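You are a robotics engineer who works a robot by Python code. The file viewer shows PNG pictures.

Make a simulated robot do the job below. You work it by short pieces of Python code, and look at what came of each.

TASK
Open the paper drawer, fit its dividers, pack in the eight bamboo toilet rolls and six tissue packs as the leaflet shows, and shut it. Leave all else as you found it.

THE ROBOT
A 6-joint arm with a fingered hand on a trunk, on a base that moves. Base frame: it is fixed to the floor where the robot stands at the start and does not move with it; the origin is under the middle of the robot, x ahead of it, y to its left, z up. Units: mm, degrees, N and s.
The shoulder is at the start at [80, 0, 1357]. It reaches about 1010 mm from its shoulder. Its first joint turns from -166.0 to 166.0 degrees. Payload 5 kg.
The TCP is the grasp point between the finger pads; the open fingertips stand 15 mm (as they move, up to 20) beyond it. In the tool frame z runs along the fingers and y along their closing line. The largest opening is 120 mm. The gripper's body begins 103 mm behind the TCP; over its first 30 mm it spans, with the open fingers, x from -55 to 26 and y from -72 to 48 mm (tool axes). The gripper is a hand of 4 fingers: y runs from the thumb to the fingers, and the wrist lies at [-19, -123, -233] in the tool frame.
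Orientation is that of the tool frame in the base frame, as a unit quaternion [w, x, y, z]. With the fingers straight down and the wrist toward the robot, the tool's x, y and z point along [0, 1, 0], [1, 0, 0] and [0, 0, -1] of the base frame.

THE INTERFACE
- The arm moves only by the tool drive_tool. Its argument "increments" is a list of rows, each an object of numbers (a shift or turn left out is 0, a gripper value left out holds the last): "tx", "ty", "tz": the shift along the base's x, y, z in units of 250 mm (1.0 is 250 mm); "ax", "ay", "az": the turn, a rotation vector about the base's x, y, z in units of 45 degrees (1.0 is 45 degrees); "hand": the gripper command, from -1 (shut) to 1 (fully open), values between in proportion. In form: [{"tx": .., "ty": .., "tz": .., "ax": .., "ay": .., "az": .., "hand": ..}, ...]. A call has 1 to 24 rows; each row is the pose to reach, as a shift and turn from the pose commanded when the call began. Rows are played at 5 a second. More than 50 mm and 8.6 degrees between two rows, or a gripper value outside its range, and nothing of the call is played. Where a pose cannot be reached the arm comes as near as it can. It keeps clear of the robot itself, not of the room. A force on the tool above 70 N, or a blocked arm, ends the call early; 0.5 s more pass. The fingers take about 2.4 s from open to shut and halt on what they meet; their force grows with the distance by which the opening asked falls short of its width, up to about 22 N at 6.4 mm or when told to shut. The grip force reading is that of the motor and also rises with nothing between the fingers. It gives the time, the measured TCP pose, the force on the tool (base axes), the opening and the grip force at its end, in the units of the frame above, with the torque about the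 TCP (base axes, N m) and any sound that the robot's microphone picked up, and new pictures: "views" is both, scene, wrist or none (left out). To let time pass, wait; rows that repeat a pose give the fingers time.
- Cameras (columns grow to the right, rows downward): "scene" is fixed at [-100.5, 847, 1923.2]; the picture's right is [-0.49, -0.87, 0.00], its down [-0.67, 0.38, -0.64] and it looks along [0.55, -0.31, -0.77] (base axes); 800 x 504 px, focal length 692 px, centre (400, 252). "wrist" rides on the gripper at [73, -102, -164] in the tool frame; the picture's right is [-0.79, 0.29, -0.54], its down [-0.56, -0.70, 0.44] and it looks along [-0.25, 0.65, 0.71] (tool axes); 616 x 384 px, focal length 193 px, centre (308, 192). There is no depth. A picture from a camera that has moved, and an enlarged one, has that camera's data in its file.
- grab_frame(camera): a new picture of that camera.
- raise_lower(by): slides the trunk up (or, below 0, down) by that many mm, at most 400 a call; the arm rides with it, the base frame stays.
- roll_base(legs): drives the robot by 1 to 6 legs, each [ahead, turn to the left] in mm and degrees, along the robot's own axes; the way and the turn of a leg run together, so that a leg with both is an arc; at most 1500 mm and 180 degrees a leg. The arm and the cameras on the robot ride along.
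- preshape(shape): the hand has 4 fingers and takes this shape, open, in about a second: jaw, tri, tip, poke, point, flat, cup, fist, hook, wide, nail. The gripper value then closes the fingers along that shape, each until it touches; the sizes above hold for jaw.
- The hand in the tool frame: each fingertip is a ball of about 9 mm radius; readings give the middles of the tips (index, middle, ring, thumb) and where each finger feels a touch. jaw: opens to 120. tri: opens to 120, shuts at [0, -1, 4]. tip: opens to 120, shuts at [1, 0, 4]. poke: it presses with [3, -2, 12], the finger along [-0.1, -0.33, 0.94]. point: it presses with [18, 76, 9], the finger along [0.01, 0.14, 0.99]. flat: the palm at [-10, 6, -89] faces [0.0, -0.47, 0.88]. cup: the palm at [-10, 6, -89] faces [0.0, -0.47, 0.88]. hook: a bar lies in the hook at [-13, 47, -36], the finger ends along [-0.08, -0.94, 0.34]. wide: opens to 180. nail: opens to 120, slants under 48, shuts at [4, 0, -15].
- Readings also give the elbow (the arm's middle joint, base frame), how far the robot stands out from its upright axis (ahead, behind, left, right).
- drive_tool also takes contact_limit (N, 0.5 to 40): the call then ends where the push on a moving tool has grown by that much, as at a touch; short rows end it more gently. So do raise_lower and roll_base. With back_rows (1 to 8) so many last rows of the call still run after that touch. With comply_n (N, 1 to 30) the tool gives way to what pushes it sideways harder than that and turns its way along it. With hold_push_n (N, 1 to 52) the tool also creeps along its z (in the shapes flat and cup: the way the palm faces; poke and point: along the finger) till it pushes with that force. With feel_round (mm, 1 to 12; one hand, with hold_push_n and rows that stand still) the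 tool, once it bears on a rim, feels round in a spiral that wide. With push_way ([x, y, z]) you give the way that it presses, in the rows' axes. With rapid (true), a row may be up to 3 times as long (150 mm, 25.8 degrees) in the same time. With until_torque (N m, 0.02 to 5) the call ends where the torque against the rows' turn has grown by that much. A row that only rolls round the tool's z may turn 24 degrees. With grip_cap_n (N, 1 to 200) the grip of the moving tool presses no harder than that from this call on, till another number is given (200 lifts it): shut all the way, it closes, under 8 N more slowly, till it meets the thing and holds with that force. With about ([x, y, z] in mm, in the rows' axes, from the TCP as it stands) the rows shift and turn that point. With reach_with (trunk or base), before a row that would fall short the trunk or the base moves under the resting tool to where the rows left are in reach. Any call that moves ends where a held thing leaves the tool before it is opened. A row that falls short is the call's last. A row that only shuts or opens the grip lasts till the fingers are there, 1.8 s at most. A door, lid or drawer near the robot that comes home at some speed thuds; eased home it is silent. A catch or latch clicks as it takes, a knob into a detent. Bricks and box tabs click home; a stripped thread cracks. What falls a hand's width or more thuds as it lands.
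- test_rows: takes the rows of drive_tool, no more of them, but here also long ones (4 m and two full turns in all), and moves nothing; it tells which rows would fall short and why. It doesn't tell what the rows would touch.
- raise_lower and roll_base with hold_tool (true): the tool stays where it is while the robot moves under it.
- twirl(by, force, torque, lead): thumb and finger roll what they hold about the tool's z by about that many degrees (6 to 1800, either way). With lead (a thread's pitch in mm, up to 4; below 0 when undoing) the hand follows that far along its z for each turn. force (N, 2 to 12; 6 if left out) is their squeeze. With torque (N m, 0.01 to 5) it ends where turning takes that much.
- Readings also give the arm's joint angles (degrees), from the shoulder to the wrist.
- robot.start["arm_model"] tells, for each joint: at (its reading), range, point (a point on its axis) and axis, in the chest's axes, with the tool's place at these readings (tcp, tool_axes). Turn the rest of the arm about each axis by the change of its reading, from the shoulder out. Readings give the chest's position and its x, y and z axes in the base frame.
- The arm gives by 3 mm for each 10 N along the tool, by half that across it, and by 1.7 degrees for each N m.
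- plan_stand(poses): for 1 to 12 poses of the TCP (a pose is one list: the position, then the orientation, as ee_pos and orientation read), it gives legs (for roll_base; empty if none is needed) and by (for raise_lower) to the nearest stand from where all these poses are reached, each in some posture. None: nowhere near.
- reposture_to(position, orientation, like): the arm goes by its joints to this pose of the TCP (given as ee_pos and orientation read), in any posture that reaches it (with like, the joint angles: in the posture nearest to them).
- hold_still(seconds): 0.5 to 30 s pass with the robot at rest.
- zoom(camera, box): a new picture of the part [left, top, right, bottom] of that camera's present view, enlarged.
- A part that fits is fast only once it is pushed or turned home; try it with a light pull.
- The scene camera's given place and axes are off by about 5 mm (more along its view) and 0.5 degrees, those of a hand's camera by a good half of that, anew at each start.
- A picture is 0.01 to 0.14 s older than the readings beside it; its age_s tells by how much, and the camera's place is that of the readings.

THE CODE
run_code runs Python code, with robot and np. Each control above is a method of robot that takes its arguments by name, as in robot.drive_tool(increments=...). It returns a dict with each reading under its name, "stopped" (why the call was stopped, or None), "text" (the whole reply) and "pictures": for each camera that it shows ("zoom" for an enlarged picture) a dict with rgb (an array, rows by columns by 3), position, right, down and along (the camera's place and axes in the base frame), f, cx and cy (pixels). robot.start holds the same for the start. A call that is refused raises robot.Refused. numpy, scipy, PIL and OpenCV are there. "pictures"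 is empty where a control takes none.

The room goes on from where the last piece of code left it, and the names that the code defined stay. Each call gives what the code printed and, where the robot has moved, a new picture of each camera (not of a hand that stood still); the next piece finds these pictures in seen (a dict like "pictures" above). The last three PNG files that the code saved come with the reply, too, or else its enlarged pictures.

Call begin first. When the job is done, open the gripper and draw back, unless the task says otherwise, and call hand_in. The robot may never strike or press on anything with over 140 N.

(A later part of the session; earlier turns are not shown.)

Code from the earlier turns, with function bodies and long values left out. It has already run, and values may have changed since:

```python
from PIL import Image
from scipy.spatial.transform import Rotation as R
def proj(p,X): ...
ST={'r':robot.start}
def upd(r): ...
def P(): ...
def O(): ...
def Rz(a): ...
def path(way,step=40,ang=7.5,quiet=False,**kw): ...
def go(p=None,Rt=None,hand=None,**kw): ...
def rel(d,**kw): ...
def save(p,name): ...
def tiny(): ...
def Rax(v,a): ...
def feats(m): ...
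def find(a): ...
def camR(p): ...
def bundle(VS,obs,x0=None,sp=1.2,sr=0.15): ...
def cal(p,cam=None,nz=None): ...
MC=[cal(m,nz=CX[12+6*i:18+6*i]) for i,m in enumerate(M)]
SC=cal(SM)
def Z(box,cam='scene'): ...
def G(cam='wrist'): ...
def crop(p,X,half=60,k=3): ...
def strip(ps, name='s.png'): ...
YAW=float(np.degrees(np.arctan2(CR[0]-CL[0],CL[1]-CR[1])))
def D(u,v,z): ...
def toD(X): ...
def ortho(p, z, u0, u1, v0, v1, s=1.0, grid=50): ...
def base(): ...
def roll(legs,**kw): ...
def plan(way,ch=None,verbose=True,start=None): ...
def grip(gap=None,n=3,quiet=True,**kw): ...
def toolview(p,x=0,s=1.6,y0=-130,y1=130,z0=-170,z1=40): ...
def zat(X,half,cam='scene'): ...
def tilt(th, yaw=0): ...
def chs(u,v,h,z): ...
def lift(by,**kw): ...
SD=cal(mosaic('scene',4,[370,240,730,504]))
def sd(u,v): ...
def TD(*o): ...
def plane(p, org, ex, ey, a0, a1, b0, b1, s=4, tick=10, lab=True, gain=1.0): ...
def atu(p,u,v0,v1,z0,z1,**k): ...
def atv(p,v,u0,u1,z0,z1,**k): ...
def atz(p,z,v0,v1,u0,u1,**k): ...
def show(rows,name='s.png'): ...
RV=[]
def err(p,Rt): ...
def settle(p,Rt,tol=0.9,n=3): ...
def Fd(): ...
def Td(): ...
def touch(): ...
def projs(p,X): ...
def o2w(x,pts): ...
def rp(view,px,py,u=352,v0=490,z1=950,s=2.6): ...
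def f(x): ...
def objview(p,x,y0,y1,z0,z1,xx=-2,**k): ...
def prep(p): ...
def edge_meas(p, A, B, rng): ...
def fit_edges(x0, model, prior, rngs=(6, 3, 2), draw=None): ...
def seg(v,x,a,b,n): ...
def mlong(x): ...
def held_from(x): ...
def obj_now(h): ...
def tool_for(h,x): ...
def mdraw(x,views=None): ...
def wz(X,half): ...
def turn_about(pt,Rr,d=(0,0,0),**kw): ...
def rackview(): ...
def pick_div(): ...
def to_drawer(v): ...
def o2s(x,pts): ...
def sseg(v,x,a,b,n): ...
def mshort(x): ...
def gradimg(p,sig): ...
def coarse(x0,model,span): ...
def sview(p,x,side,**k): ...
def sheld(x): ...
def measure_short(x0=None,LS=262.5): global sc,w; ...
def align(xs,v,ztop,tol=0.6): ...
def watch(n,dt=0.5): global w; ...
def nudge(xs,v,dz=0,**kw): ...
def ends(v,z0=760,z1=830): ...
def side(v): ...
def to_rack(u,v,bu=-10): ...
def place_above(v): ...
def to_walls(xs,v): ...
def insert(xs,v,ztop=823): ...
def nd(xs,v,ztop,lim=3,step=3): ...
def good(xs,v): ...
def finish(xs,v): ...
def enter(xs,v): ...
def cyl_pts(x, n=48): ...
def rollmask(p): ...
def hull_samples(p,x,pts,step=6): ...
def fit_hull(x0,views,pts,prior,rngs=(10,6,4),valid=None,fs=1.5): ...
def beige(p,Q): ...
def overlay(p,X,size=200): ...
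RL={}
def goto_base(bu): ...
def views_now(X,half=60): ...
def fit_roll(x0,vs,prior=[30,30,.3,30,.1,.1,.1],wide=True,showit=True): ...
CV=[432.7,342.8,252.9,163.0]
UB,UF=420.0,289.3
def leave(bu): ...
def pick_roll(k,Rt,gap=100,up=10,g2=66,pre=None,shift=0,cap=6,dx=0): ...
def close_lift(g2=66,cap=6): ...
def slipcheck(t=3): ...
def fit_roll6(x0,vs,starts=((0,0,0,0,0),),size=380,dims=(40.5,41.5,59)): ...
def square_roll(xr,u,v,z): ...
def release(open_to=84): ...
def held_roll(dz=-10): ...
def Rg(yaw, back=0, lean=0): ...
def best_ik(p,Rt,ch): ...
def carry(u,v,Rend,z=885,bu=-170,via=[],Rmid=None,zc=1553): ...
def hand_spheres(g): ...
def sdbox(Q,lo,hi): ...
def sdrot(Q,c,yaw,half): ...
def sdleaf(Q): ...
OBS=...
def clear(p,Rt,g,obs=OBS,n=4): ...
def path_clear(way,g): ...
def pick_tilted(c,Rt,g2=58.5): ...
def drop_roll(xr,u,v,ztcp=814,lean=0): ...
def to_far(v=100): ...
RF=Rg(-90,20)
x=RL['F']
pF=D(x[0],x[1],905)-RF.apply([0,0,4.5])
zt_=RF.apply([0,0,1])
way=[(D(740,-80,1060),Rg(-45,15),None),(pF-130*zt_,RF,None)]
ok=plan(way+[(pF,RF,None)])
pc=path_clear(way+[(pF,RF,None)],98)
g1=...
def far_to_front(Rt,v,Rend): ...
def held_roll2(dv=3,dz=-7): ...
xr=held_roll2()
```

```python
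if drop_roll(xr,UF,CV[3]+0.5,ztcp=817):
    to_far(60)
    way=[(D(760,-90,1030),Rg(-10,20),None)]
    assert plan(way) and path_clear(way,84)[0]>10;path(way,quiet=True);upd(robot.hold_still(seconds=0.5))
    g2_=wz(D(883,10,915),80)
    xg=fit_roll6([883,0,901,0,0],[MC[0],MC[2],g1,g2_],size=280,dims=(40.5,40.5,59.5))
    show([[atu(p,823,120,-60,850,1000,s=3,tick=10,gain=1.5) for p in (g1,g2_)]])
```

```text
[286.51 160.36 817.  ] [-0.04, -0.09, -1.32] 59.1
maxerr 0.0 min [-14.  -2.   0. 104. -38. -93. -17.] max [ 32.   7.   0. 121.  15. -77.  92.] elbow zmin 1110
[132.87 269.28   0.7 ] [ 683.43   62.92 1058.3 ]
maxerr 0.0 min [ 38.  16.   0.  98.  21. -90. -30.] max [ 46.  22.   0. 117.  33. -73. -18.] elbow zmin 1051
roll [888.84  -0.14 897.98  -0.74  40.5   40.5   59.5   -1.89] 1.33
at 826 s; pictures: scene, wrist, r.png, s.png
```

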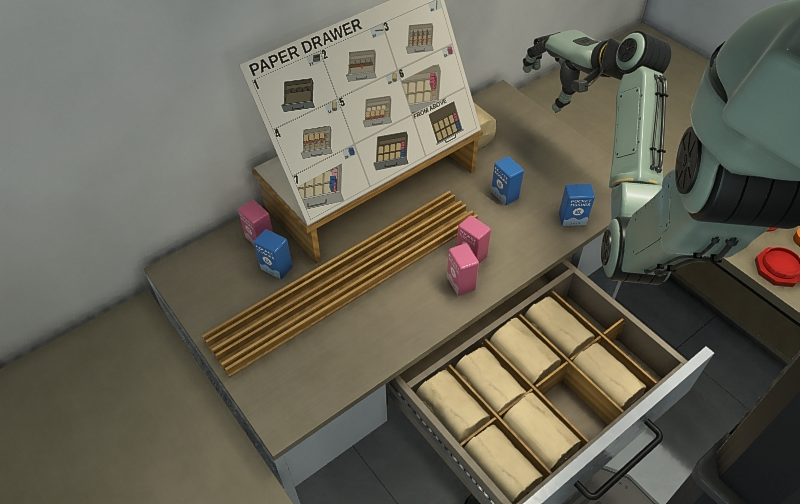

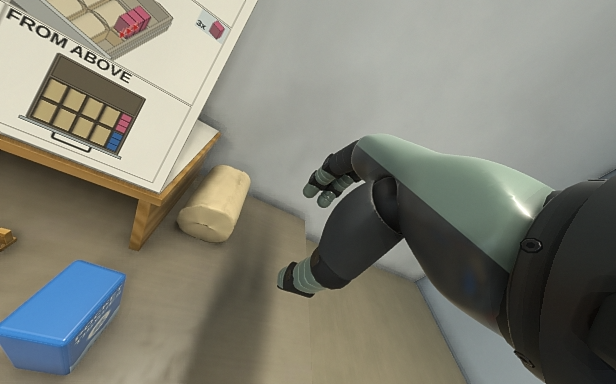

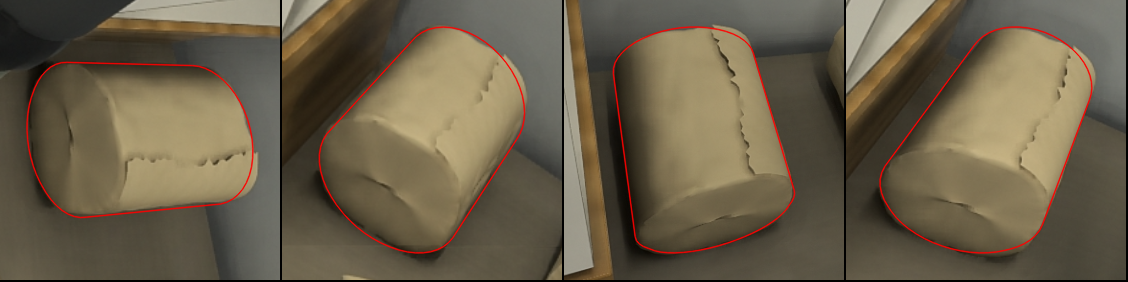

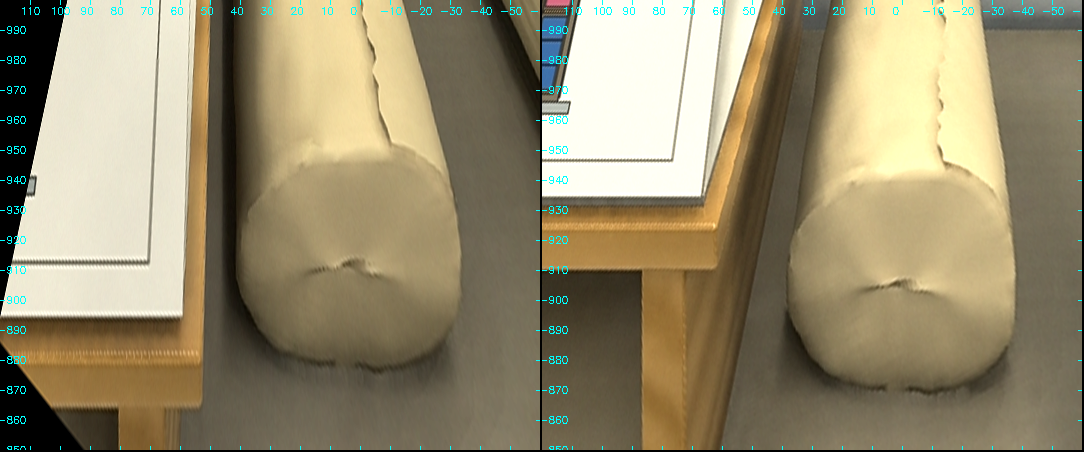

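```python
def ru(view,px,py): return (view,*proj(view,D(823,120-px/3,1000-py/3)))
a=TD(ru(g1,200,352),ru(g2_,716-542,224));b=TD(ru(g1,200,407),ru(g2_,716-542,268))
c=TD(ru(g1,164,409),ru(g2_,685-542,270))
OBS['legR']=lambda Q:sdbox(Q,[788,61,861],[985,76,960]);OBS['shelf']=lambda Q:sdbox(Q,[784,51,959],[985,481,974])
def rollsd(Q): return sdbox(np.c_[Q[:,0]-889,np.hypot(Q[:,1],Q[:,2]-899.5),0*Q[:,0]],[-60,-50,-1e3],[60,39.5,1e3])
res=[]
for lean in (-15,-20,-25,-30,-35):
  for back in (15,20):
    for g in (84,88):
      for up in (2,5,8):
        Rt=Rg(-90,back,lean);p=D(889,0,899.5)-Rt.apply([0,0,4.5+up])
        cl=clear(p,Rt,g,n=3);cr=clear(p,Rt,g,{'r':rollsd})[0][0];res.append((cl[0][0],lean,back,g,up,cl,cr))
for r_ in sorted(res,key=lambda a:-a[0])[:8]:print(r_)
```

```text
[786.1   51.15 966.87] [0.3, 0.3]
[784.98  50.96 956.07] [0.5, 0.5]
[785.34  59.7  954.96] [0.6, 0.6]
(6, -30, 15, 84, 8, [(6, 'desk', 10), (6, 'shelf', 1), (10, 'legR', 0)], 1)
(5, -30, 15, 88, 8, [(5, 'desk', 10), (5, 'shelf', 1), (8, 'legR', 0)], 3)
(5, -30, 20, 84, 8, [(5, 'desk', 10), (5, 'shelf', 1), (10, 'legR', 0)], 1)
(4, -30, 20, 88, 8, [(4, 'desk', 10), (5, 'shelf', 1), (8, 'legR', 0)], 3)
(3, -25, 15, 84, 2, [(3, 'shelf', 1), (5, 'desk', 10), (5, 'legR', 0)], 1)
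(3, -25, 20, 84, 2, [(3, 'shelf', 1), (4, 'desk', 10), (5, 'legR', 0)], 1)
(3, -30, 15, 84, 5, [(3, 'desk', 10), (5, 'shelf', 1), (8, 'legR', 0)], 1)
(2, -20, 15, 84, 2, [(2, 'shelf', 2), (3, 'legR', 0), (4, 'leaf', 21)], 1)
at 826 s; pictures: none, as the robot has not moved
```

```python
RG=Rg(-90,15,-30);zt_=RG.apply([0,0,1]);pG=D(889,0,899.5)-(4.5+7)*zt_
way=[(D(800,-90,1030),Rg(-50,18,-15),None),(pG-120*zt_,RG,None),(pG-50*zt_,RG,None)]
ok=plan(way+[(pG,RG,None)]);print(ok,path_clear(way,88),path_clear(way+[(pG,RG,None)],88))
if ok:
    grip(88);path(way,step=20,ang=6,quiet=True);settle(pG-50*zt_,RG,tol=1.2,n=2)
    r=go(pG,RG,contact_limit=2.5,step=6);print(toD(P()),toD(pG),r['fingertips'])
    b=Z([170,170,400,340],'wrist');save(b,'b.png')
```

```text
maxerr 0.0 min [ 25.  23.   0.  48.  -2. -95. -16.] max [ 44.  47.   0.  97.  26. -73.  74.] elbow zmin 1075
True (22, 'shelf', 0) (4, 'desk', 10)
at [874.62 -29.21 951.7 ] rot err [ 0.17 -0.05 -0.29]
clock:835.8 | ee_pos:[874.4, 122.8, 908.4] | wrist_force:[-0.1, -0.9, 1.8] | ft_torque:[-0.07, -0.01, 0.04] | finger_gap:87.7 | grip_force:0.0 | joint angles:[25.6, 44.9, 0.0, 49.6, -1.9, -80.2, 73.2] | elbow:[471.1, 204.7, 1173.4] | STOP: None
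    ["joints allow a turn about the tool's z of: [20.0, -100.0]"]
[882.96  -6.28 908.4 ] [886.02  -5.55 909.12] [[12.6, 52.0, 4.9], [-11.6, 52.8, 5.0], [-33.0, -8.4, -65.3], [-0.3, -55.2, 3.9]]
at 836 s; pictures: scene, wrist, b.png
```

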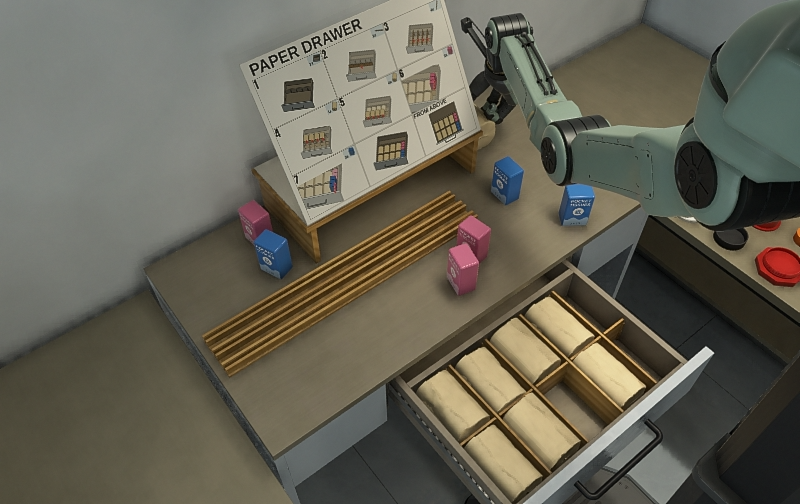

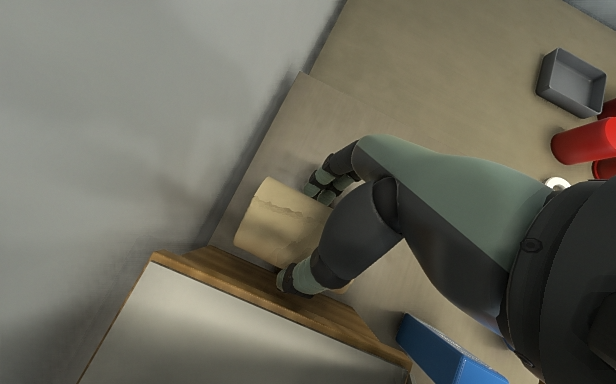

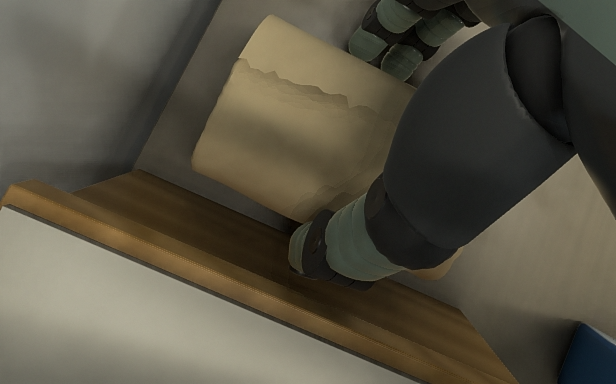

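```python
rel(D(2.5,0,0.5),quiet=True)
g2=57
r=upd(robot.drive_tool(increments=[{'hand':float(g/60-1)} for g in list(np.linspace(84,g2,7))+[g2]*4],grip_cap_n=6));print(r['finger_gap'],r['grip_force'],Fd())
r=rel(D(0,-16,18),contact_limit=5,step=4,quiet=True);r=upd(robot.hold_still(seconds=1));print(r['finger_gap'],r['grip_force'],r.get('mean force'),r['fingertips'])
b=Z([170,170,400,340],'wrist');save(b,'b.png')
```

```text
57.5 1.2 [-0.35  0.36  1.1 ]
57.7 2.0 [0.06, -0.19, -1.22] [[12.2, 38.8, 4.4], [-11.2, 38.1, 4.8], [-34.0, -8.1, -69.4], [0.0, -39.1, 2.7]]
at 843 s; pictures: scene, wrist, b.png
```

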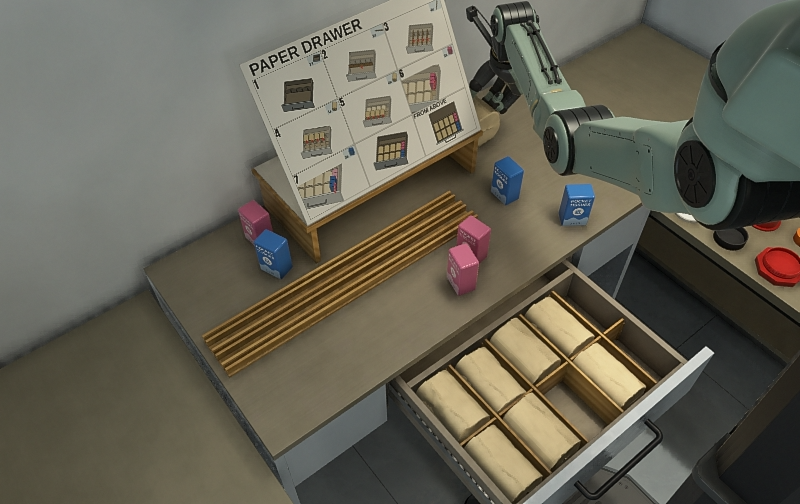

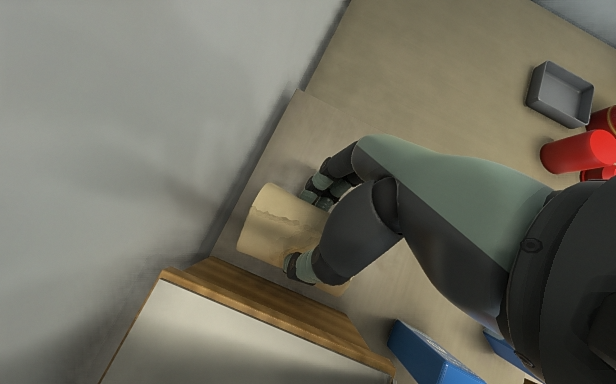

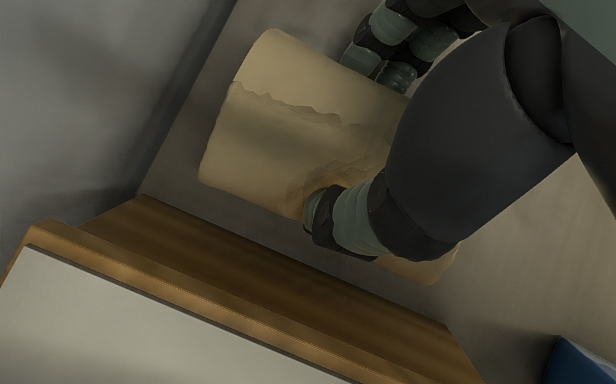

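```python
rel(D(0,-25,15),step=10,quiet=True)
far_to_front(RG,CV[2],Rg(-90,15));xr=held_roll2(dv=3,dz=-11)
```

```text
(48, 'wall', 24)
maxerr 0.0 min [   3.   12.    0.   51.  -39. -110.   60.] max [ 33.  51.   0. 120.  -0. -87.  72.] elbow zmin 1043
maxerr 0.0 min [-17.  -3.   0. 100. -40. -99.  88.] max [ -3.   3.   0. 110. -38. -95. 109.] elbow zmin 1106
56.8 [0.14, -0.1, -0.98]
[288.41 251.96 889.6 ] [286.66 252.05 865.     1.64  40.5   41.5   59.5    1.75] 1.5829510281053198
at 856 s; pictures: scene, wrist, r.png
```

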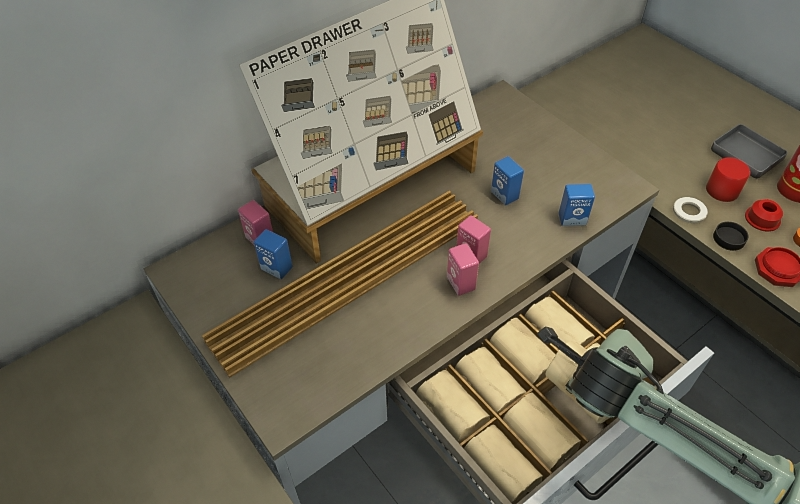

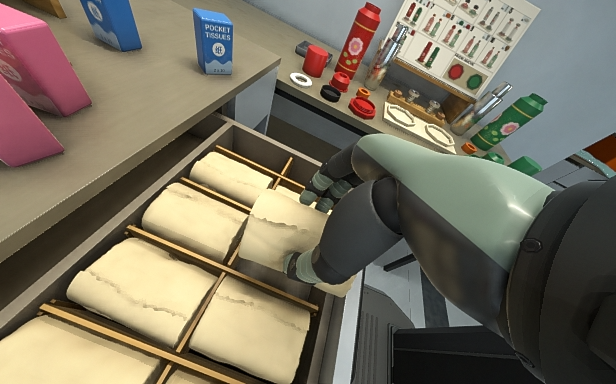

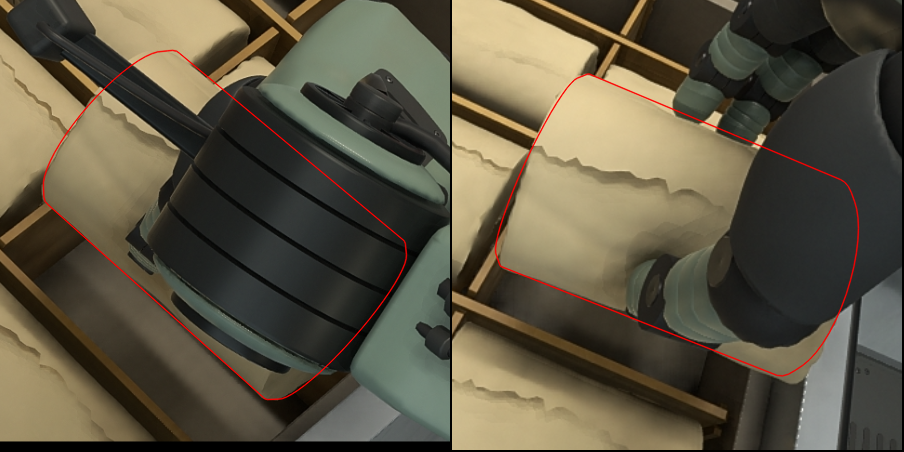

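```python
p1=P()+D(UF-xr[0]-0.5,CV[2]+1-xr[1],-20);R1=Rz(-1.2)*O()
r=path([(p1,R1,None),(np.r_[p1[:2],817],R1,None)],step=8,contact_limit=3);print(toD(P()))
if P()[2]<826:
    release()
    c=toD(P());path([(D(c[0]+15,c[1],930),None,None),(D(350,200,960),Rg(-45,10),None),(D(400,60,1000),Rg(0,0),None)],quiet=True)
    a=Z([400,280,690,504]);save(a,'a.png')
```

```text
clock:859.2 | ee_pos:[250.2, 294.8, 818.7] | wrist_force:[-0.5, -0.8, -0.4] | ft_torque:[-0.01, 0.0, 0.04] | finger_gap:56.8 | grip_force:0.6 | joint angles:[-17.4, -1.2, 0.0, 86.4, -39.6, -86.5, 117.0] | elbow:[-146.4, 257.2, 1107.2] | STOP: None
    ["joints allow a turn about the tool's z of: [70.0, -70.0]"]
[290.59 255.08 818.7 ]
at 867 s; pictures: scene, wrist, a.png
```

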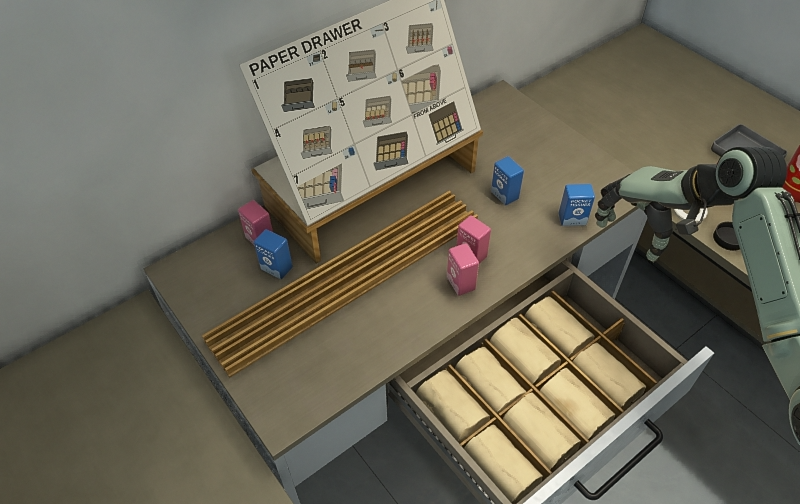

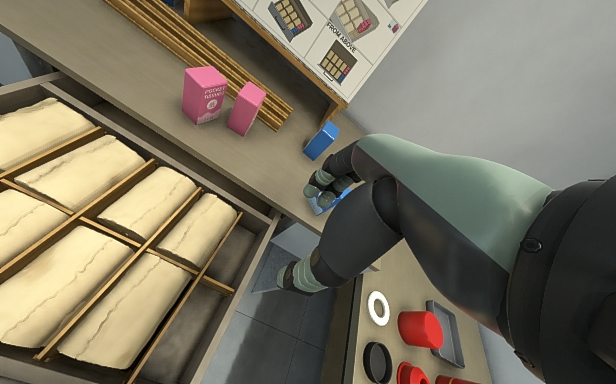

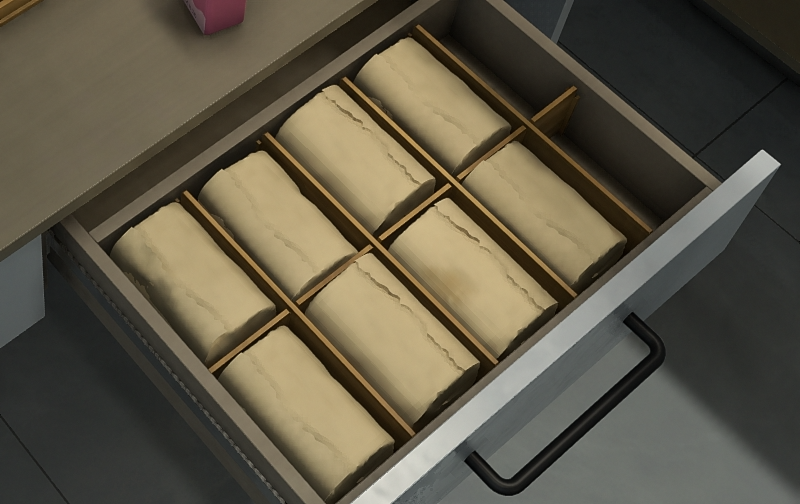

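```python
sph=np.array([[np.cos(a)*np.cos(b),np.sin(a)*np.cos(b),np.sin(b)] for a in np.radians([0,30,60,90]) for b in np.radians([0,30,60])]+[[0,0,1]])
def box_pts(x,r=4.0):
    # u,v,z(centre),yaw(thin axis heading),half thin,half wide,half height,(pitch,roll)
    o=[]
    for sx in (1,-1):
        for sy in (1,-1):
            for sz in (1,-1): o.append((np.array(x[4:7])-r+r*sph)*[sx,sy,sz])
    Rr=Rz(x[3])
    if len(x)>7: Rr=Rr*R.from_rotvec(np.radians([x[8],x[7],0]))
    return Rz(YAW).apply(Rr.apply(np.vstack(o))+x[:3])
def colv(kind):
    def f(p,Q):
        H,W=p['rgb'].shape[:2];c=p['rgb'][np.clip(Q[:,1].astype(int),0,H-1),np.clip(Q[:,0].astype(int),0,W-1)].astype(float)+1
        return (c[:,0]>1.25*c[:,1])&(c[:,2]>c[:,1]) if kind=='p' else (c[:,2]>1.35*c[:,0])
    return f
PI={'p1':([580,277,903,115],[SC,MC[0],MC[4],MC[9],RV[2],MC[7]]),
    'p2':([613,220,903,100],[SC,MC[0],MC[3],MC[4],RV[2],MC[9]]),
    'p3':([893,527,903,95],[SC,MC[6],RV[0],RV[1],MC[5],MC[7]]),
    'b1':([560,10,903,52],[SC,MC[0],MC[1],MC[2],MC[3],MC[4]]),
    'b2':([693,60,903,90],[SC,MC[1],MC[2],MC[3],MC[4],MC[9]]),
    'b3':([813,541,903,111],[SC,MC[6],RV[0],RV[1],MC[5],MC[7]])}
PK={};rows=[]
for k,(c,vs) in PI.items():
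    x=np.r_[c,18.5,26,42]
    for it in range(4): x,e=fit_hull(x,vs,box_pts,[20,20,3,20,1,1,1],rngs=(24,12) if it<3 else (6,4),valid=colv(k[0]),fs=4 if it<3 else 1.2)
    PK[k]=x;print(k,x,round(e,2));rows.append([overlay(p,box_pts(x),130) for p in vs])
show(rows)
```

```text
p1 [576.5  282.14 904.43  75.29  18.97  26.    42.14] 0.24
p2 [615.22 221.03 904.89  97.46  19.09  26.    41.8 ] 0.26
p3 [905.57 524.67 904.65  95.97  18.92  26.01  41.7 ] 0.33
b1 [558.46  -1.94 914.01  54.04  25.9   18.81  33.13] 0.36
b2 [692.98  59.   904.17  85.34  18.83  25.71  42.76] 0.22
b3 [823.01 536.79 912.82 110.89  19.04  25.88  33.76] 0.29
at 867 s; pictures: s.png
```

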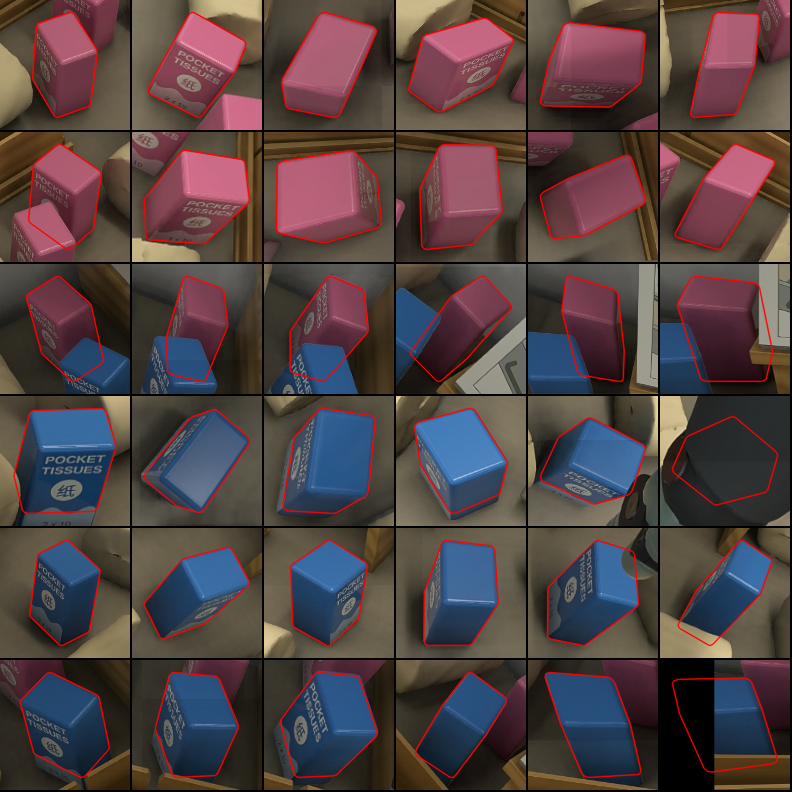

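```python
PK['b1'][3]-=90
for k in PK: PK[k]=np.r_[PK[k][:2],904.1,PK[k][3],19,26,42.5]
for bu in (-100,-150,-200):
    o=[]
    for u in (463,381,246):
        for z in (820,915):
            e,q,pts=best_ik(D(u,85.5,z),Rg(90),chs(bu,267,0,1553));o.append((round(e),int(q[1]),int(q[5])))
    print(bu,o)
def pick_pack(k,Rt=None,depth=9,gap=66,g2=46,cap=5):
    x=PK[k];yw=(x[3]-90+90)%180-90
    Rt=Rt or Rg(yw);zt_=Rt.apply([0,0,1]);p=D(x[0],x[1],946.6-depth)-4.5*zt_
    way=[(p-100*zt_,Rt,None),(p-30*zt_,Rt,None)]
    assert plan(way+[(p,Rt,None)]);grip(gap);path(way,step=30,quiet=True);settle(p-30*zt_,Rt,tol=1.0,n=2)
    r=go(p,Rt,contact_limit=2.5,step=8,quiet=True)
    if r['stopped']: return False
    r=upd(robot.drive_tool(increments=[{'hand':float(g/60-1)} for g in list(np.linspace(60,g2,5))+[g2]*4],grip_cap_n=cap))
    print(toD(P()),r['finger_gap'],r['grip_force'],Fd(),touch())
    r=rel([0,0,15],contact_limit=5,step=5,quiet=True);r=upd(robot.hold_still(seconds=1));print(r['finger_gap'],r['grip_force'],r.get('mean force'),touch())
    return True
go(D(440,200,1050),Rg(0),quiet=True);goto_base(-110)
upd(robot.raise_lower(by=float(1553-ST['r']['chest position'][2]),hold_tool=True))
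pick_pack('p1')
b=Z([220,170,370,320],'wrist');save(b,'b.png')
```

```text
-100 [(16, 43, -77), (0, 33, 101), (0, 25, 93), (0, 20, 110), (0, 7, -106), (31, 3, 114)]
-150 [(42, 45, -74), (0, 48, 88), (0, 41, 79), (0, 27, -105), (0, 13, -102), (14, 9, 114)]
-200 [(69, 47, -71), (27, 53, -81), (25, 44, -76), (0, 37, -98), (0, 19, 98), (0, 16, -113)]
maxerr 0.0 min [ -3.  15.   0.  83. -12. -78.   4.] max [  4.  17.   0. 101.  -2. -63.  20.] elbow zmin 1167
at [576.31 282.83 970.9 ] rot err [-0.06  0.1   0.18]
[576.22 280.82 942.1 ] 49.2 4.7 [-1.18  0.88 -0.4 ] ['touch: [[11.1, 25.8, 4.0], [-11.2, 26.8, 4.0], -, [0.2, -25.7, 3.6]]']
49.2 5.3 [0.01, -0.39, -0.3] ['touch: [[11.2, 25.9, 3.4], [-11.9, 26.4, 5.0], -, [-0.1, -26.1, 2.7]]']
at 883 s; pictures: scene, wrist, b.png
```

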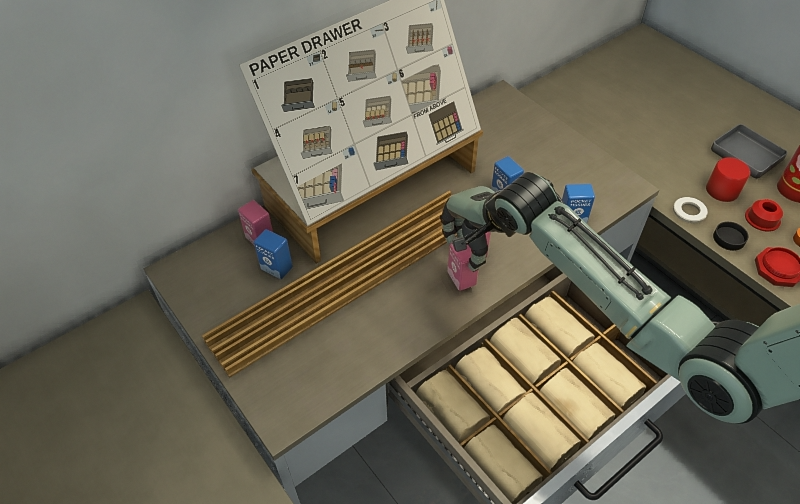

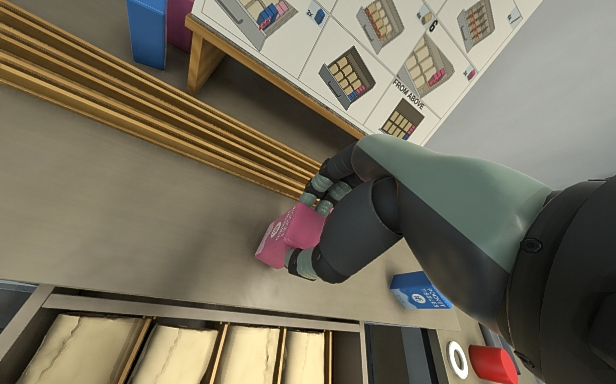

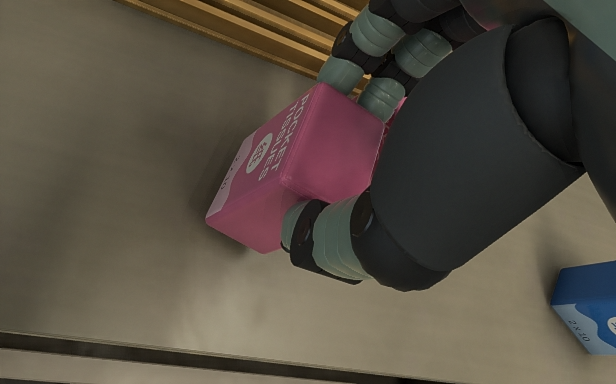

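```python
VN=85.5
def carry_pack(u,bu,Rend=None,z=900,via=[]):
    Rend=Rend or Rg(-90);c=toD(P())
    way=via or [(D(c[0],c[1],1050),None,None)]
    assert plan(way,verbose=False);path(way,step=25,ang=6,quiet=True)
    way=[(D(max(480,min(640,base()[0]+580)),150,1050),Rg(-20),None)]
    assert plan(way,verbose=False);path(way,step=30,ang=6,quiet=True)
    dz=1553-ST['r']['chest position'][2]
    if abs(dz)>10: upd(robot.raise_lower(by=float(dz),hold_tool=True))
    goto_base(bu)
    way=[(D(min(u,440),120,1020),Rg(-30),None),(D(min(u,440),100,930),Rg(-60),None),(D(u,VN,z),Rend,None)]
    assert plan(way);path(way,step=25,ang=6,quiet=True);r=upd(robot.hold_still(seconds=0.5));print(r['finger_gap'],touch())
def held_pack(kind,x0=None):
    vs=[zat(P()-[0,0,40],45),Z([220,170,370,320],'wrist')]
    c=toD(P()+O().apply([0,0,38]))
    full=lambda y: np.r_[y[:4],19,26,42.5,y[4:6]];pts=lambda y: box_pts(full(y))
    y,e=fit_hull(np.r_[c,0,0,0] if x0 is None else x0,vs,pts,[3,1,1,3,5,3],rngs=(22,14,8,5,4),valid=colv(kind),fs=2)
    x=full(y);print(toD(P()),x[[0,1,2,3,7,8]],round(e,2));show([[overlay(p,box_pts(x),330) for p in vs]],'r.png');return x
carry_pack(463,-130)
xp=held_pack('p')
```

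```text
maxerr 0.0 min [  7.   3.   0.  73. -37. -86.  14.] max [ 16.  17.   0. 111.  -9. -75.  85.] elbow zmin 1147
49.2 ['touch: [[11.2, 26.2, 3.8], [-12.2, 26.2, 4.4], -, [-0.1, -26.2, 3.5]]']
[464.04  84.6  898.9 ] [465.35  84.44 861.13   0.61  -1.08  -0.6 ] 0.58
at 890 s; pictures: scene, wrist, r.png
```

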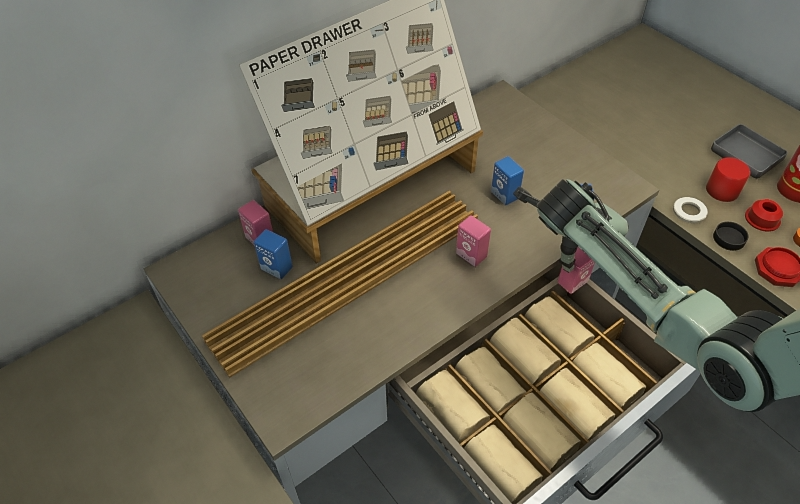

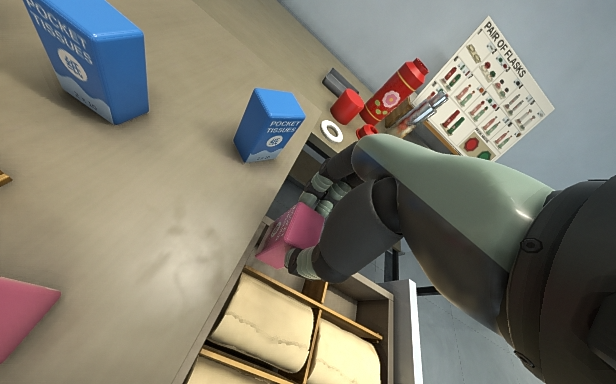

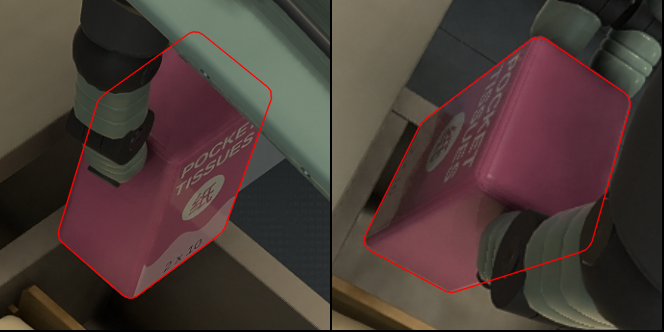

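```python
def drawer_shift():
    z=zat(D(190,300,800),50)
    a=atz(z,843.5,420,250,170,230,s=4,tick=0).astype(np.float32).mean(2);b=atz(SD,843.5,420,250,170,230,s=4,tick=0).astype(np.float32).mean(2)
    f=lambda im: (lambda g:230-(np.argmax(g)+1)/4)(np.diff(np.median(im,axis=1)))
    return f(a)-f(b),f(b)
print('drawer',drawer_shift())
def drop_pack(xp,u,ztcp=822.5,v=VN):
    Rr=Rz(YAW)*(Rz(xp[3])*R.from_rotvec(np.radians([xp[8],xp[7],0]))).inv()*Rz(-YAW)
    turn_about(D(*xp[:3]),Rr,D(u-xp[0],v-xp[1],0),step=10,ang=3,quiet=True)
    r=rel([0,0,ztcp-P()[2]],contact_limit=2.5,step=5,quiet=True);r2=upd(robot.hold_still(seconds=0.5));print(toD(P()),r2.get('mean force'),r2['finger_gap'])
    if (r['stopped'] and P()[2]>ztcp+5): return False
    r=upd(robot.drive_tool(increments=[{'hand':float(g/60-1)} for g in (52,55,58,61,61,61)]))
    r=rel([0,0,60],step=10,quiet=True);return True
def leave_pack(bu):
    c=toD(P());way=[(D(min(c[0],440),100,930),Rg(-60),None),(D(420,150,1050),Rg(-10),None)]
    assert plan(way,verbose=False);path(way,quiet=True)
    a=zat(D(355,85,800),60);goto_base(bu);return a
if drop_pack(xp,463.2):
    a=leave_pack(-110);save(a,'a.png')
```

```text
Traceback (most recent call last):
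  File "code131", line 7, in <module>
    print('drawer',drawer_shift())
                   ~~~~~~~~~~~~^^
  File "code131", line 3, in drawer_shift
    z=zat(D(190,300,800),50)
  File "code24", line 29, in zat
    return Z([u-half*a,v-half,u+half*a,v+half],cam)
  File "code17", line 12, in Z
    def Z(box,cam='scene'): return cal(robot.zoom(camera=cam,box=[float(b) for b in box])['pictures']['zoom'],cam)
                                       ~~~~~~~~~~^^^^^^^^^^^^^^^^^^^^^^^^^^^^^^^^^^^^^^^^
Refused: 507.19765989189284 is not a number from 0 to 504
at 890 s; pictures: none, as the robot has not moved
```

```python
def Z(box,cam='scene'):
    W,H=(616,384) if cam=='wrist' else (800,504);b=np.clip(box,0,[W,H,W,H])
    return cal(robot.zoom(camera=cam,box=[float(i) for i in b])['pictures']['zoom'],cam)
print('drawer',drawer_shift())
def drop_pack(xp,u,ztcp=822.5,v=VN):
    Rr=Rz(YAW)*(Rz(xp[3])*R.from_rotvec(np.radians([xp[8],xp[7],0]))).inv()*Rz(-YAW)
    turn_about(D(*xp[:3]),Rr,D(u-xp[0],v-xp[1],0),step=10,ang=3,quiet=True)
    r=rel([0,0,ztcp-P()[2]],contact_limit=2.5,step=5,quiet=True);r2=upd(robot.hold_still(seconds=0.5));print(toD(P()),r2.get('mean force'),r2['finger_gap'])
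    if (r['stopped'] and P()[2]>ztcp+5): return False
    r=upd(robot.drive_tool(increments=[{'hand':float(g/60-1)} for g in (52,55,58,61,61,61)]))
    r=rel([0,0,60],step=10,quiet=True);return True
def leave_pack(bu):
    c=toD(P());way=[(D(min(c[0],440),100,930),Rg(-60),None),(D(420,330,1050),Rg(-10),None)]
    assert plan(way,verbose=False);path(way,quiet=True)
    a=wz(D(355,85,800),70);goto_base(bu);return a
if abs(drawer_shift()[0])<1.5 and drop_pack(xp,463.2):
    a=leave_pack(-110);save(a,'a.png')
```

```text
drawer (np.float64(0.25), np.float64(209.75))
[461.14  86.15 822.8 ] [0.14, 0.26, -0.15] 49.2
at 903 s; pictures: scene, wrist, a.png
```

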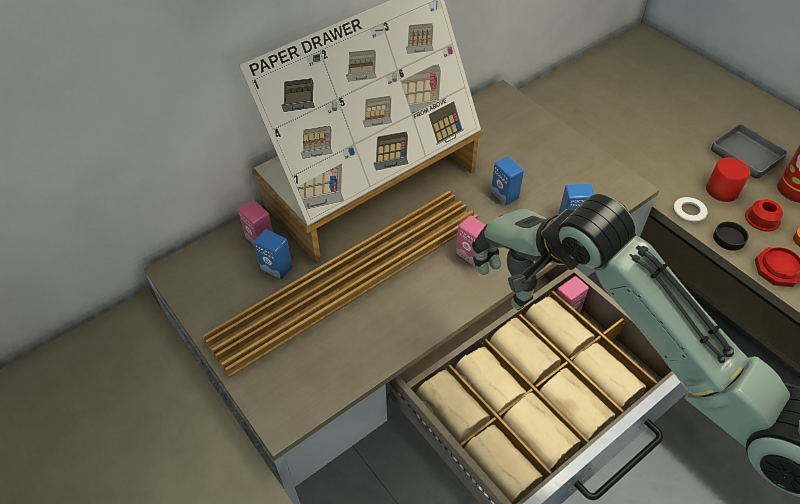

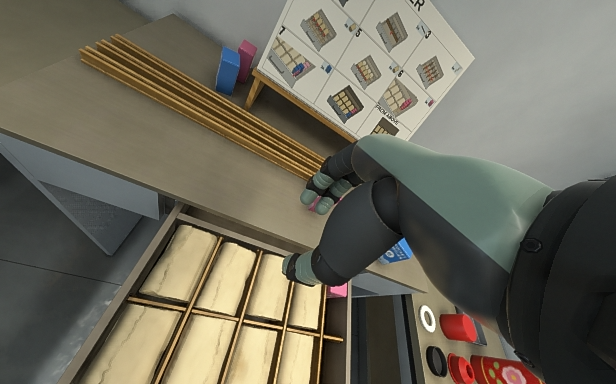

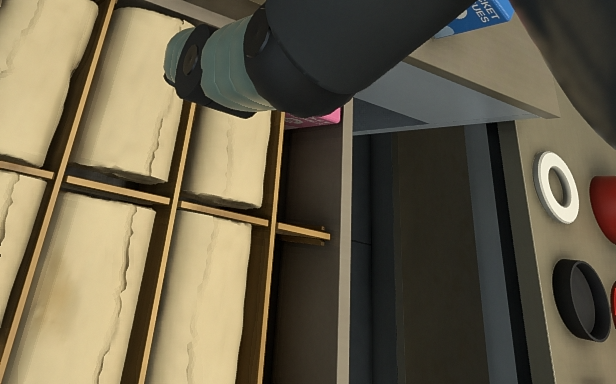

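```python
def topview():
    z=zat(D(355,85,800),62);return atz(z,811.5,130,40,215,495,s=2.2,tick=20)
tv=topview()
pick_pack('p2',depth=8)
show([[np.rot90(tv,0)]])
```

```text
maxerr 0.0 min [ -4.   5.   0.  72.  -6. -83. -19.] max [  9.  24.   0. 114.  11. -59.   9.] elbow zmin 1149
at [614.91 221.13 973.9 ] rot err [-0.08  0.08  0.08]
[614.3  220.41 942.8 ] 48.4 5.0 [-0.5  -0.63  0.2 ] ['touch: [[11.1, 27.5, 5.8], [-11.3, 26.7, 4.5], -, [1.1, -25.4, 3.1]]']
48.3 5.2 [0.37, 0.16, -0.2] ['touch: [[11.6, 27.2, 5.3], [-10.1, 27.0, 4.9], -, [0.7, -24.9, 4.0]]']
at 913 s; pictures: scene, wrist, s.png
```

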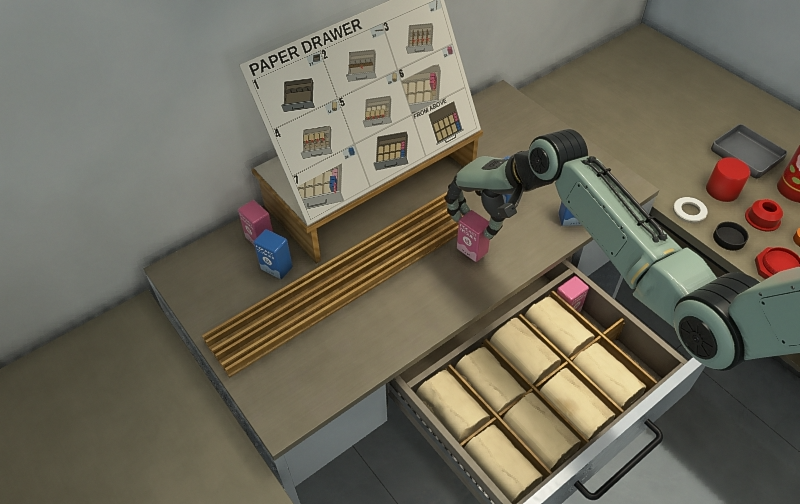

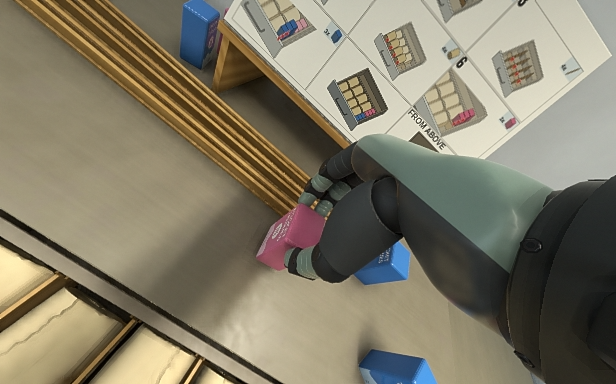

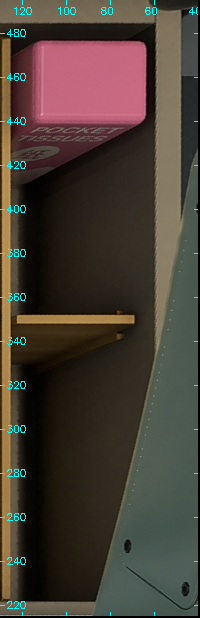

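```python
carry_pack(410,-150)
xp=held_pack('p')
def drop_pack(xp,u,ztcp=822,v=VN,push_to=None,back=1.5):
    Rr=Rz(YAW)*(Rz(xp[3])*R.from_rotvec(np.radians([xp[8],xp[7],0]))).inv()*Rz(-YAW)
    turn_about(D(*xp[:3]),Rr,D(u-xp[0],v-xp[1],0),step=10,ang=3,quiet=True)
    r=rel([0,0,ztcp-P()[2]],contact_limit=2.5,step=5,quiet=True);r2=upd(robot.hold_still(seconds=0.5));print(toD(P()),r2.get('mean force'),r2['finger_gap'])
    if (r['stopped'] and P()[2]>ztcp+5): return False
    if push_to is not None:
        r=rel(D(push_to-u,0,0),contact_limit=2.0,step=1.5,quiet=True);print(toD(P()),Fd())
        rel(D(-back*np.sign(push_to-u),0,0),quiet=True)
    r=upd(robot.drive_tool(increments=[{'hand':float(g/60-1)} for g in (52,55,58,61,61,61)]))
    r=rel([0,0,60],step=10,quiet=True);return True
```

```text
maxerr 0.0 min [  7.   2.   0.  80. -37. -87.  13.] max [ 16.  12.   0. 113.  -9. -75.  83.] elbow zmin 1145
47.4 ['touch: [[11.4, 26.0, 5.0], [-10.9, 26.0, 4.9], -, [0.4, -26.1, 4.5]]']
[411.75  85.76 900.  ] [411.95  83.48 859.21   0.34  -1.74   0.48] 0.64
at 922 s; pictures: scene, wrist, r.png
```

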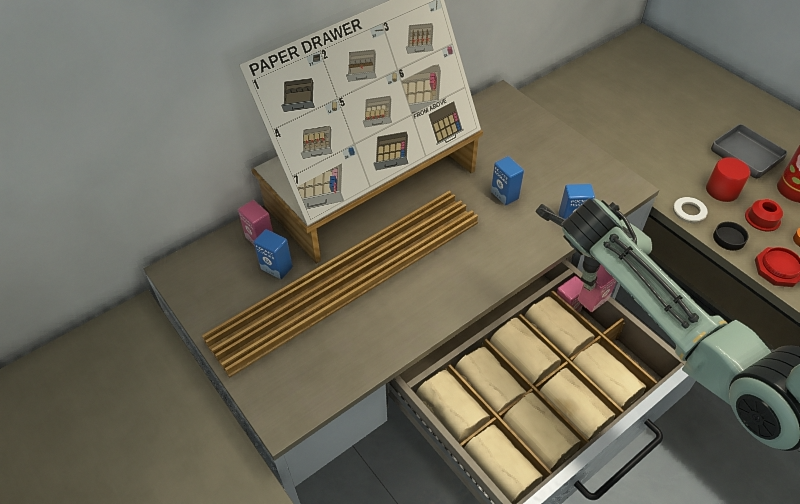

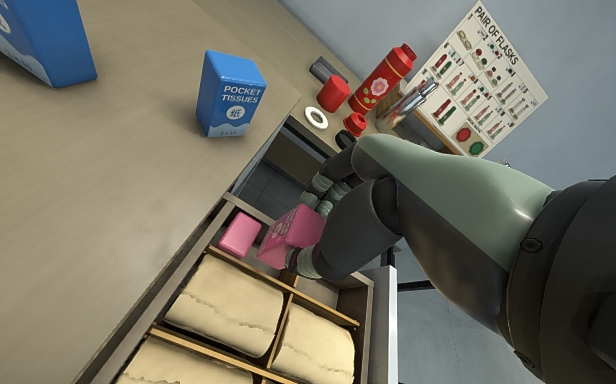

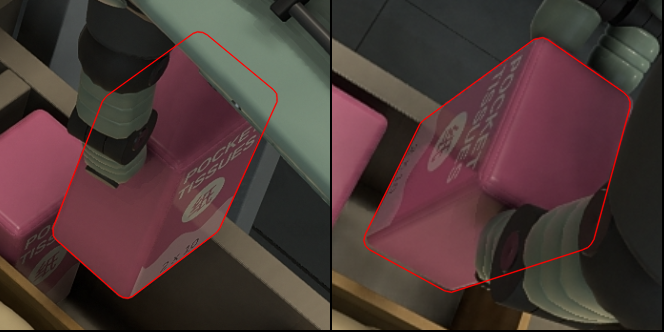

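```python
if drop_pack(xp,412,push_to=426.5):
    a=leave_pack(-110);show([[topview()]])
```

```text
[410.96  86.58 822.1 ] [0.26, 0.07, 0.23] 47.9
[425.04  88.14 822.7 ] [ 0.52 -0.58 -1.4 ]
at 937 s; pictures: scene, wrist, s.png
```

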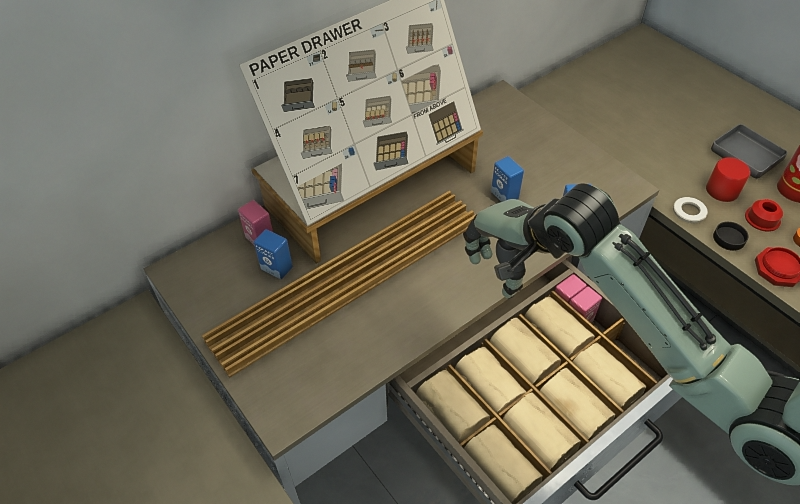

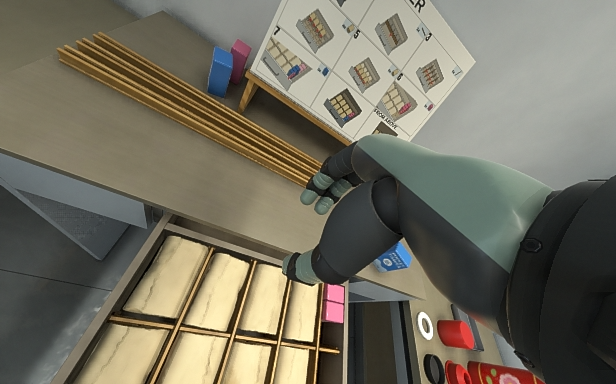

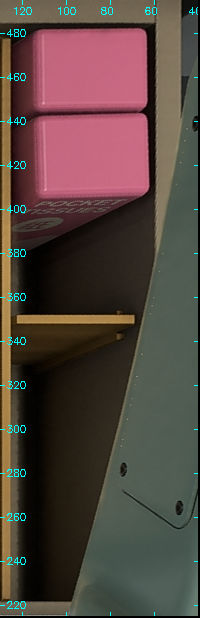

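```python
wv=wz(D(900,600,880),60)
for k in ('blueR','pinkL','blueL'): OBS.pop(k,None)
def pk_ob(k): return lambda Q:sdrot(Q,PK[k][:3],PK[k][3],[19,26,42.5])
def search(k,others,n=6):
    x=PK[k];res=[];ob=dict(OBS,**{o:pk_ob(o) for o in others})
    for yw,wd in ((x[3]-90,52),(x[3],38),(x[3]-180,38)):
        for a in (-30,-20,-10,0,10,20,30):      # about the closing axis
            for b in (-15,-8,0,8,15):           # tilt of the closing line
                Rt=Rg(yw)*R.from_rotvec(np.radians([0,a,0]))*R.from_rotvec(np.radians([b,0,0]))
                dep=9+abs(np.sin(np.radians(a)))*11+abs(np.tan(np.radians(b)))*wd/2
                g=wd/np.cos(np.radians(b))+10;zt_=Rt.apply([0,0,1]);p=D(x[0],x[1],946.6-dep)-4.5*zt_
                cl=min(clear(p-s*zt_,Rt,g,ob,1)[0] for s in (0,20,50,100))
                res.append((cl[0]-abs(a)*0.05-abs(b)*0.1,round(yw),a,b,cl,p,Rt,g))
    res.sort(key=lambda r:-r[0]);out=[]
    for r_ in res[:25]:
        e,q,pts=best_ik(r_[5],r_[6],chs(135,267,0,1430))
        if e<1: out.append(r_);print(k,r_[1:5],q.round())
        if len(out)>=n: break
    return out
sb=search('b3',['p3']);sp=search('p3',['b3'],3);sp2=search('p3',[])
Image.fromarray(atz(SC,861,760,440,900,1010,s=2.5,tick=10,gain=1.6)).save('o.png')
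```

```text
b3 (111, -10, 15, (7, 'shelf', 1)) [-19.  42.   0.  62.  22. -94. -91.]
b3 (21, -30, -15, (6, 'p3', 10)) [-35.  18.   0.  88. -35. -58.   4.]
b3 (21, -20, -15, (5, 'p3', 10)) [-31.  17.   0.  91. -24. -58.   3.]
b3 (111, -20, 15, (5, 'shelf', 1)) [-19.  34.   0.  74.  23. -89. -93.]
b3 (21, -10, -15, (4, 'p3', 10)) [-27.  17.   0.  93. -13. -58.   3.]
b3 (21, -30, -8, (4, 'p3', 10)) [-35.  22.   0.  85. -34. -66.   4.]
p3 (6, -10, 0, (1, 'wall', 12)) [-25.  39.   0.  64. -21. -70.  17.]
p3 (6, -20, 0, (-2, 'b3', 1)) [-29.  41.   0.  57. -31. -71.  19.]
p3 (6, -30, 0, (-5, 'b3', 1)) [-32.  45.   0.  48. -41. -71.  22.]
p3 (6, -30, -15, (16, 'wall', 11)) [-33.  33.   0.  63. -47. -59.  23.]
p3 (6, -20, -15, (15, 'wall', 11)) [-30.  31.   0.  69. -37. -58.  22.]
p3 (6, -30, -8, (11, 'wall', 12)) [-32.  38.   0.  57. -44. -65.  22.]
p3 (6, -20, -8, (10, 'wall', 12)) [-29.  35.   0.  65. -34. -65.  20.]
p3 (6, -10, -8, (8, 'leaf', 20)) [-26.  33.   0.  70. -24. -63.  19.]
p3 (6, -10, -15, (5, 'leaf', 20)) [-27.  29.   0.  74. -27. -56.  21.]
at 937 s; pictures: o.png
```

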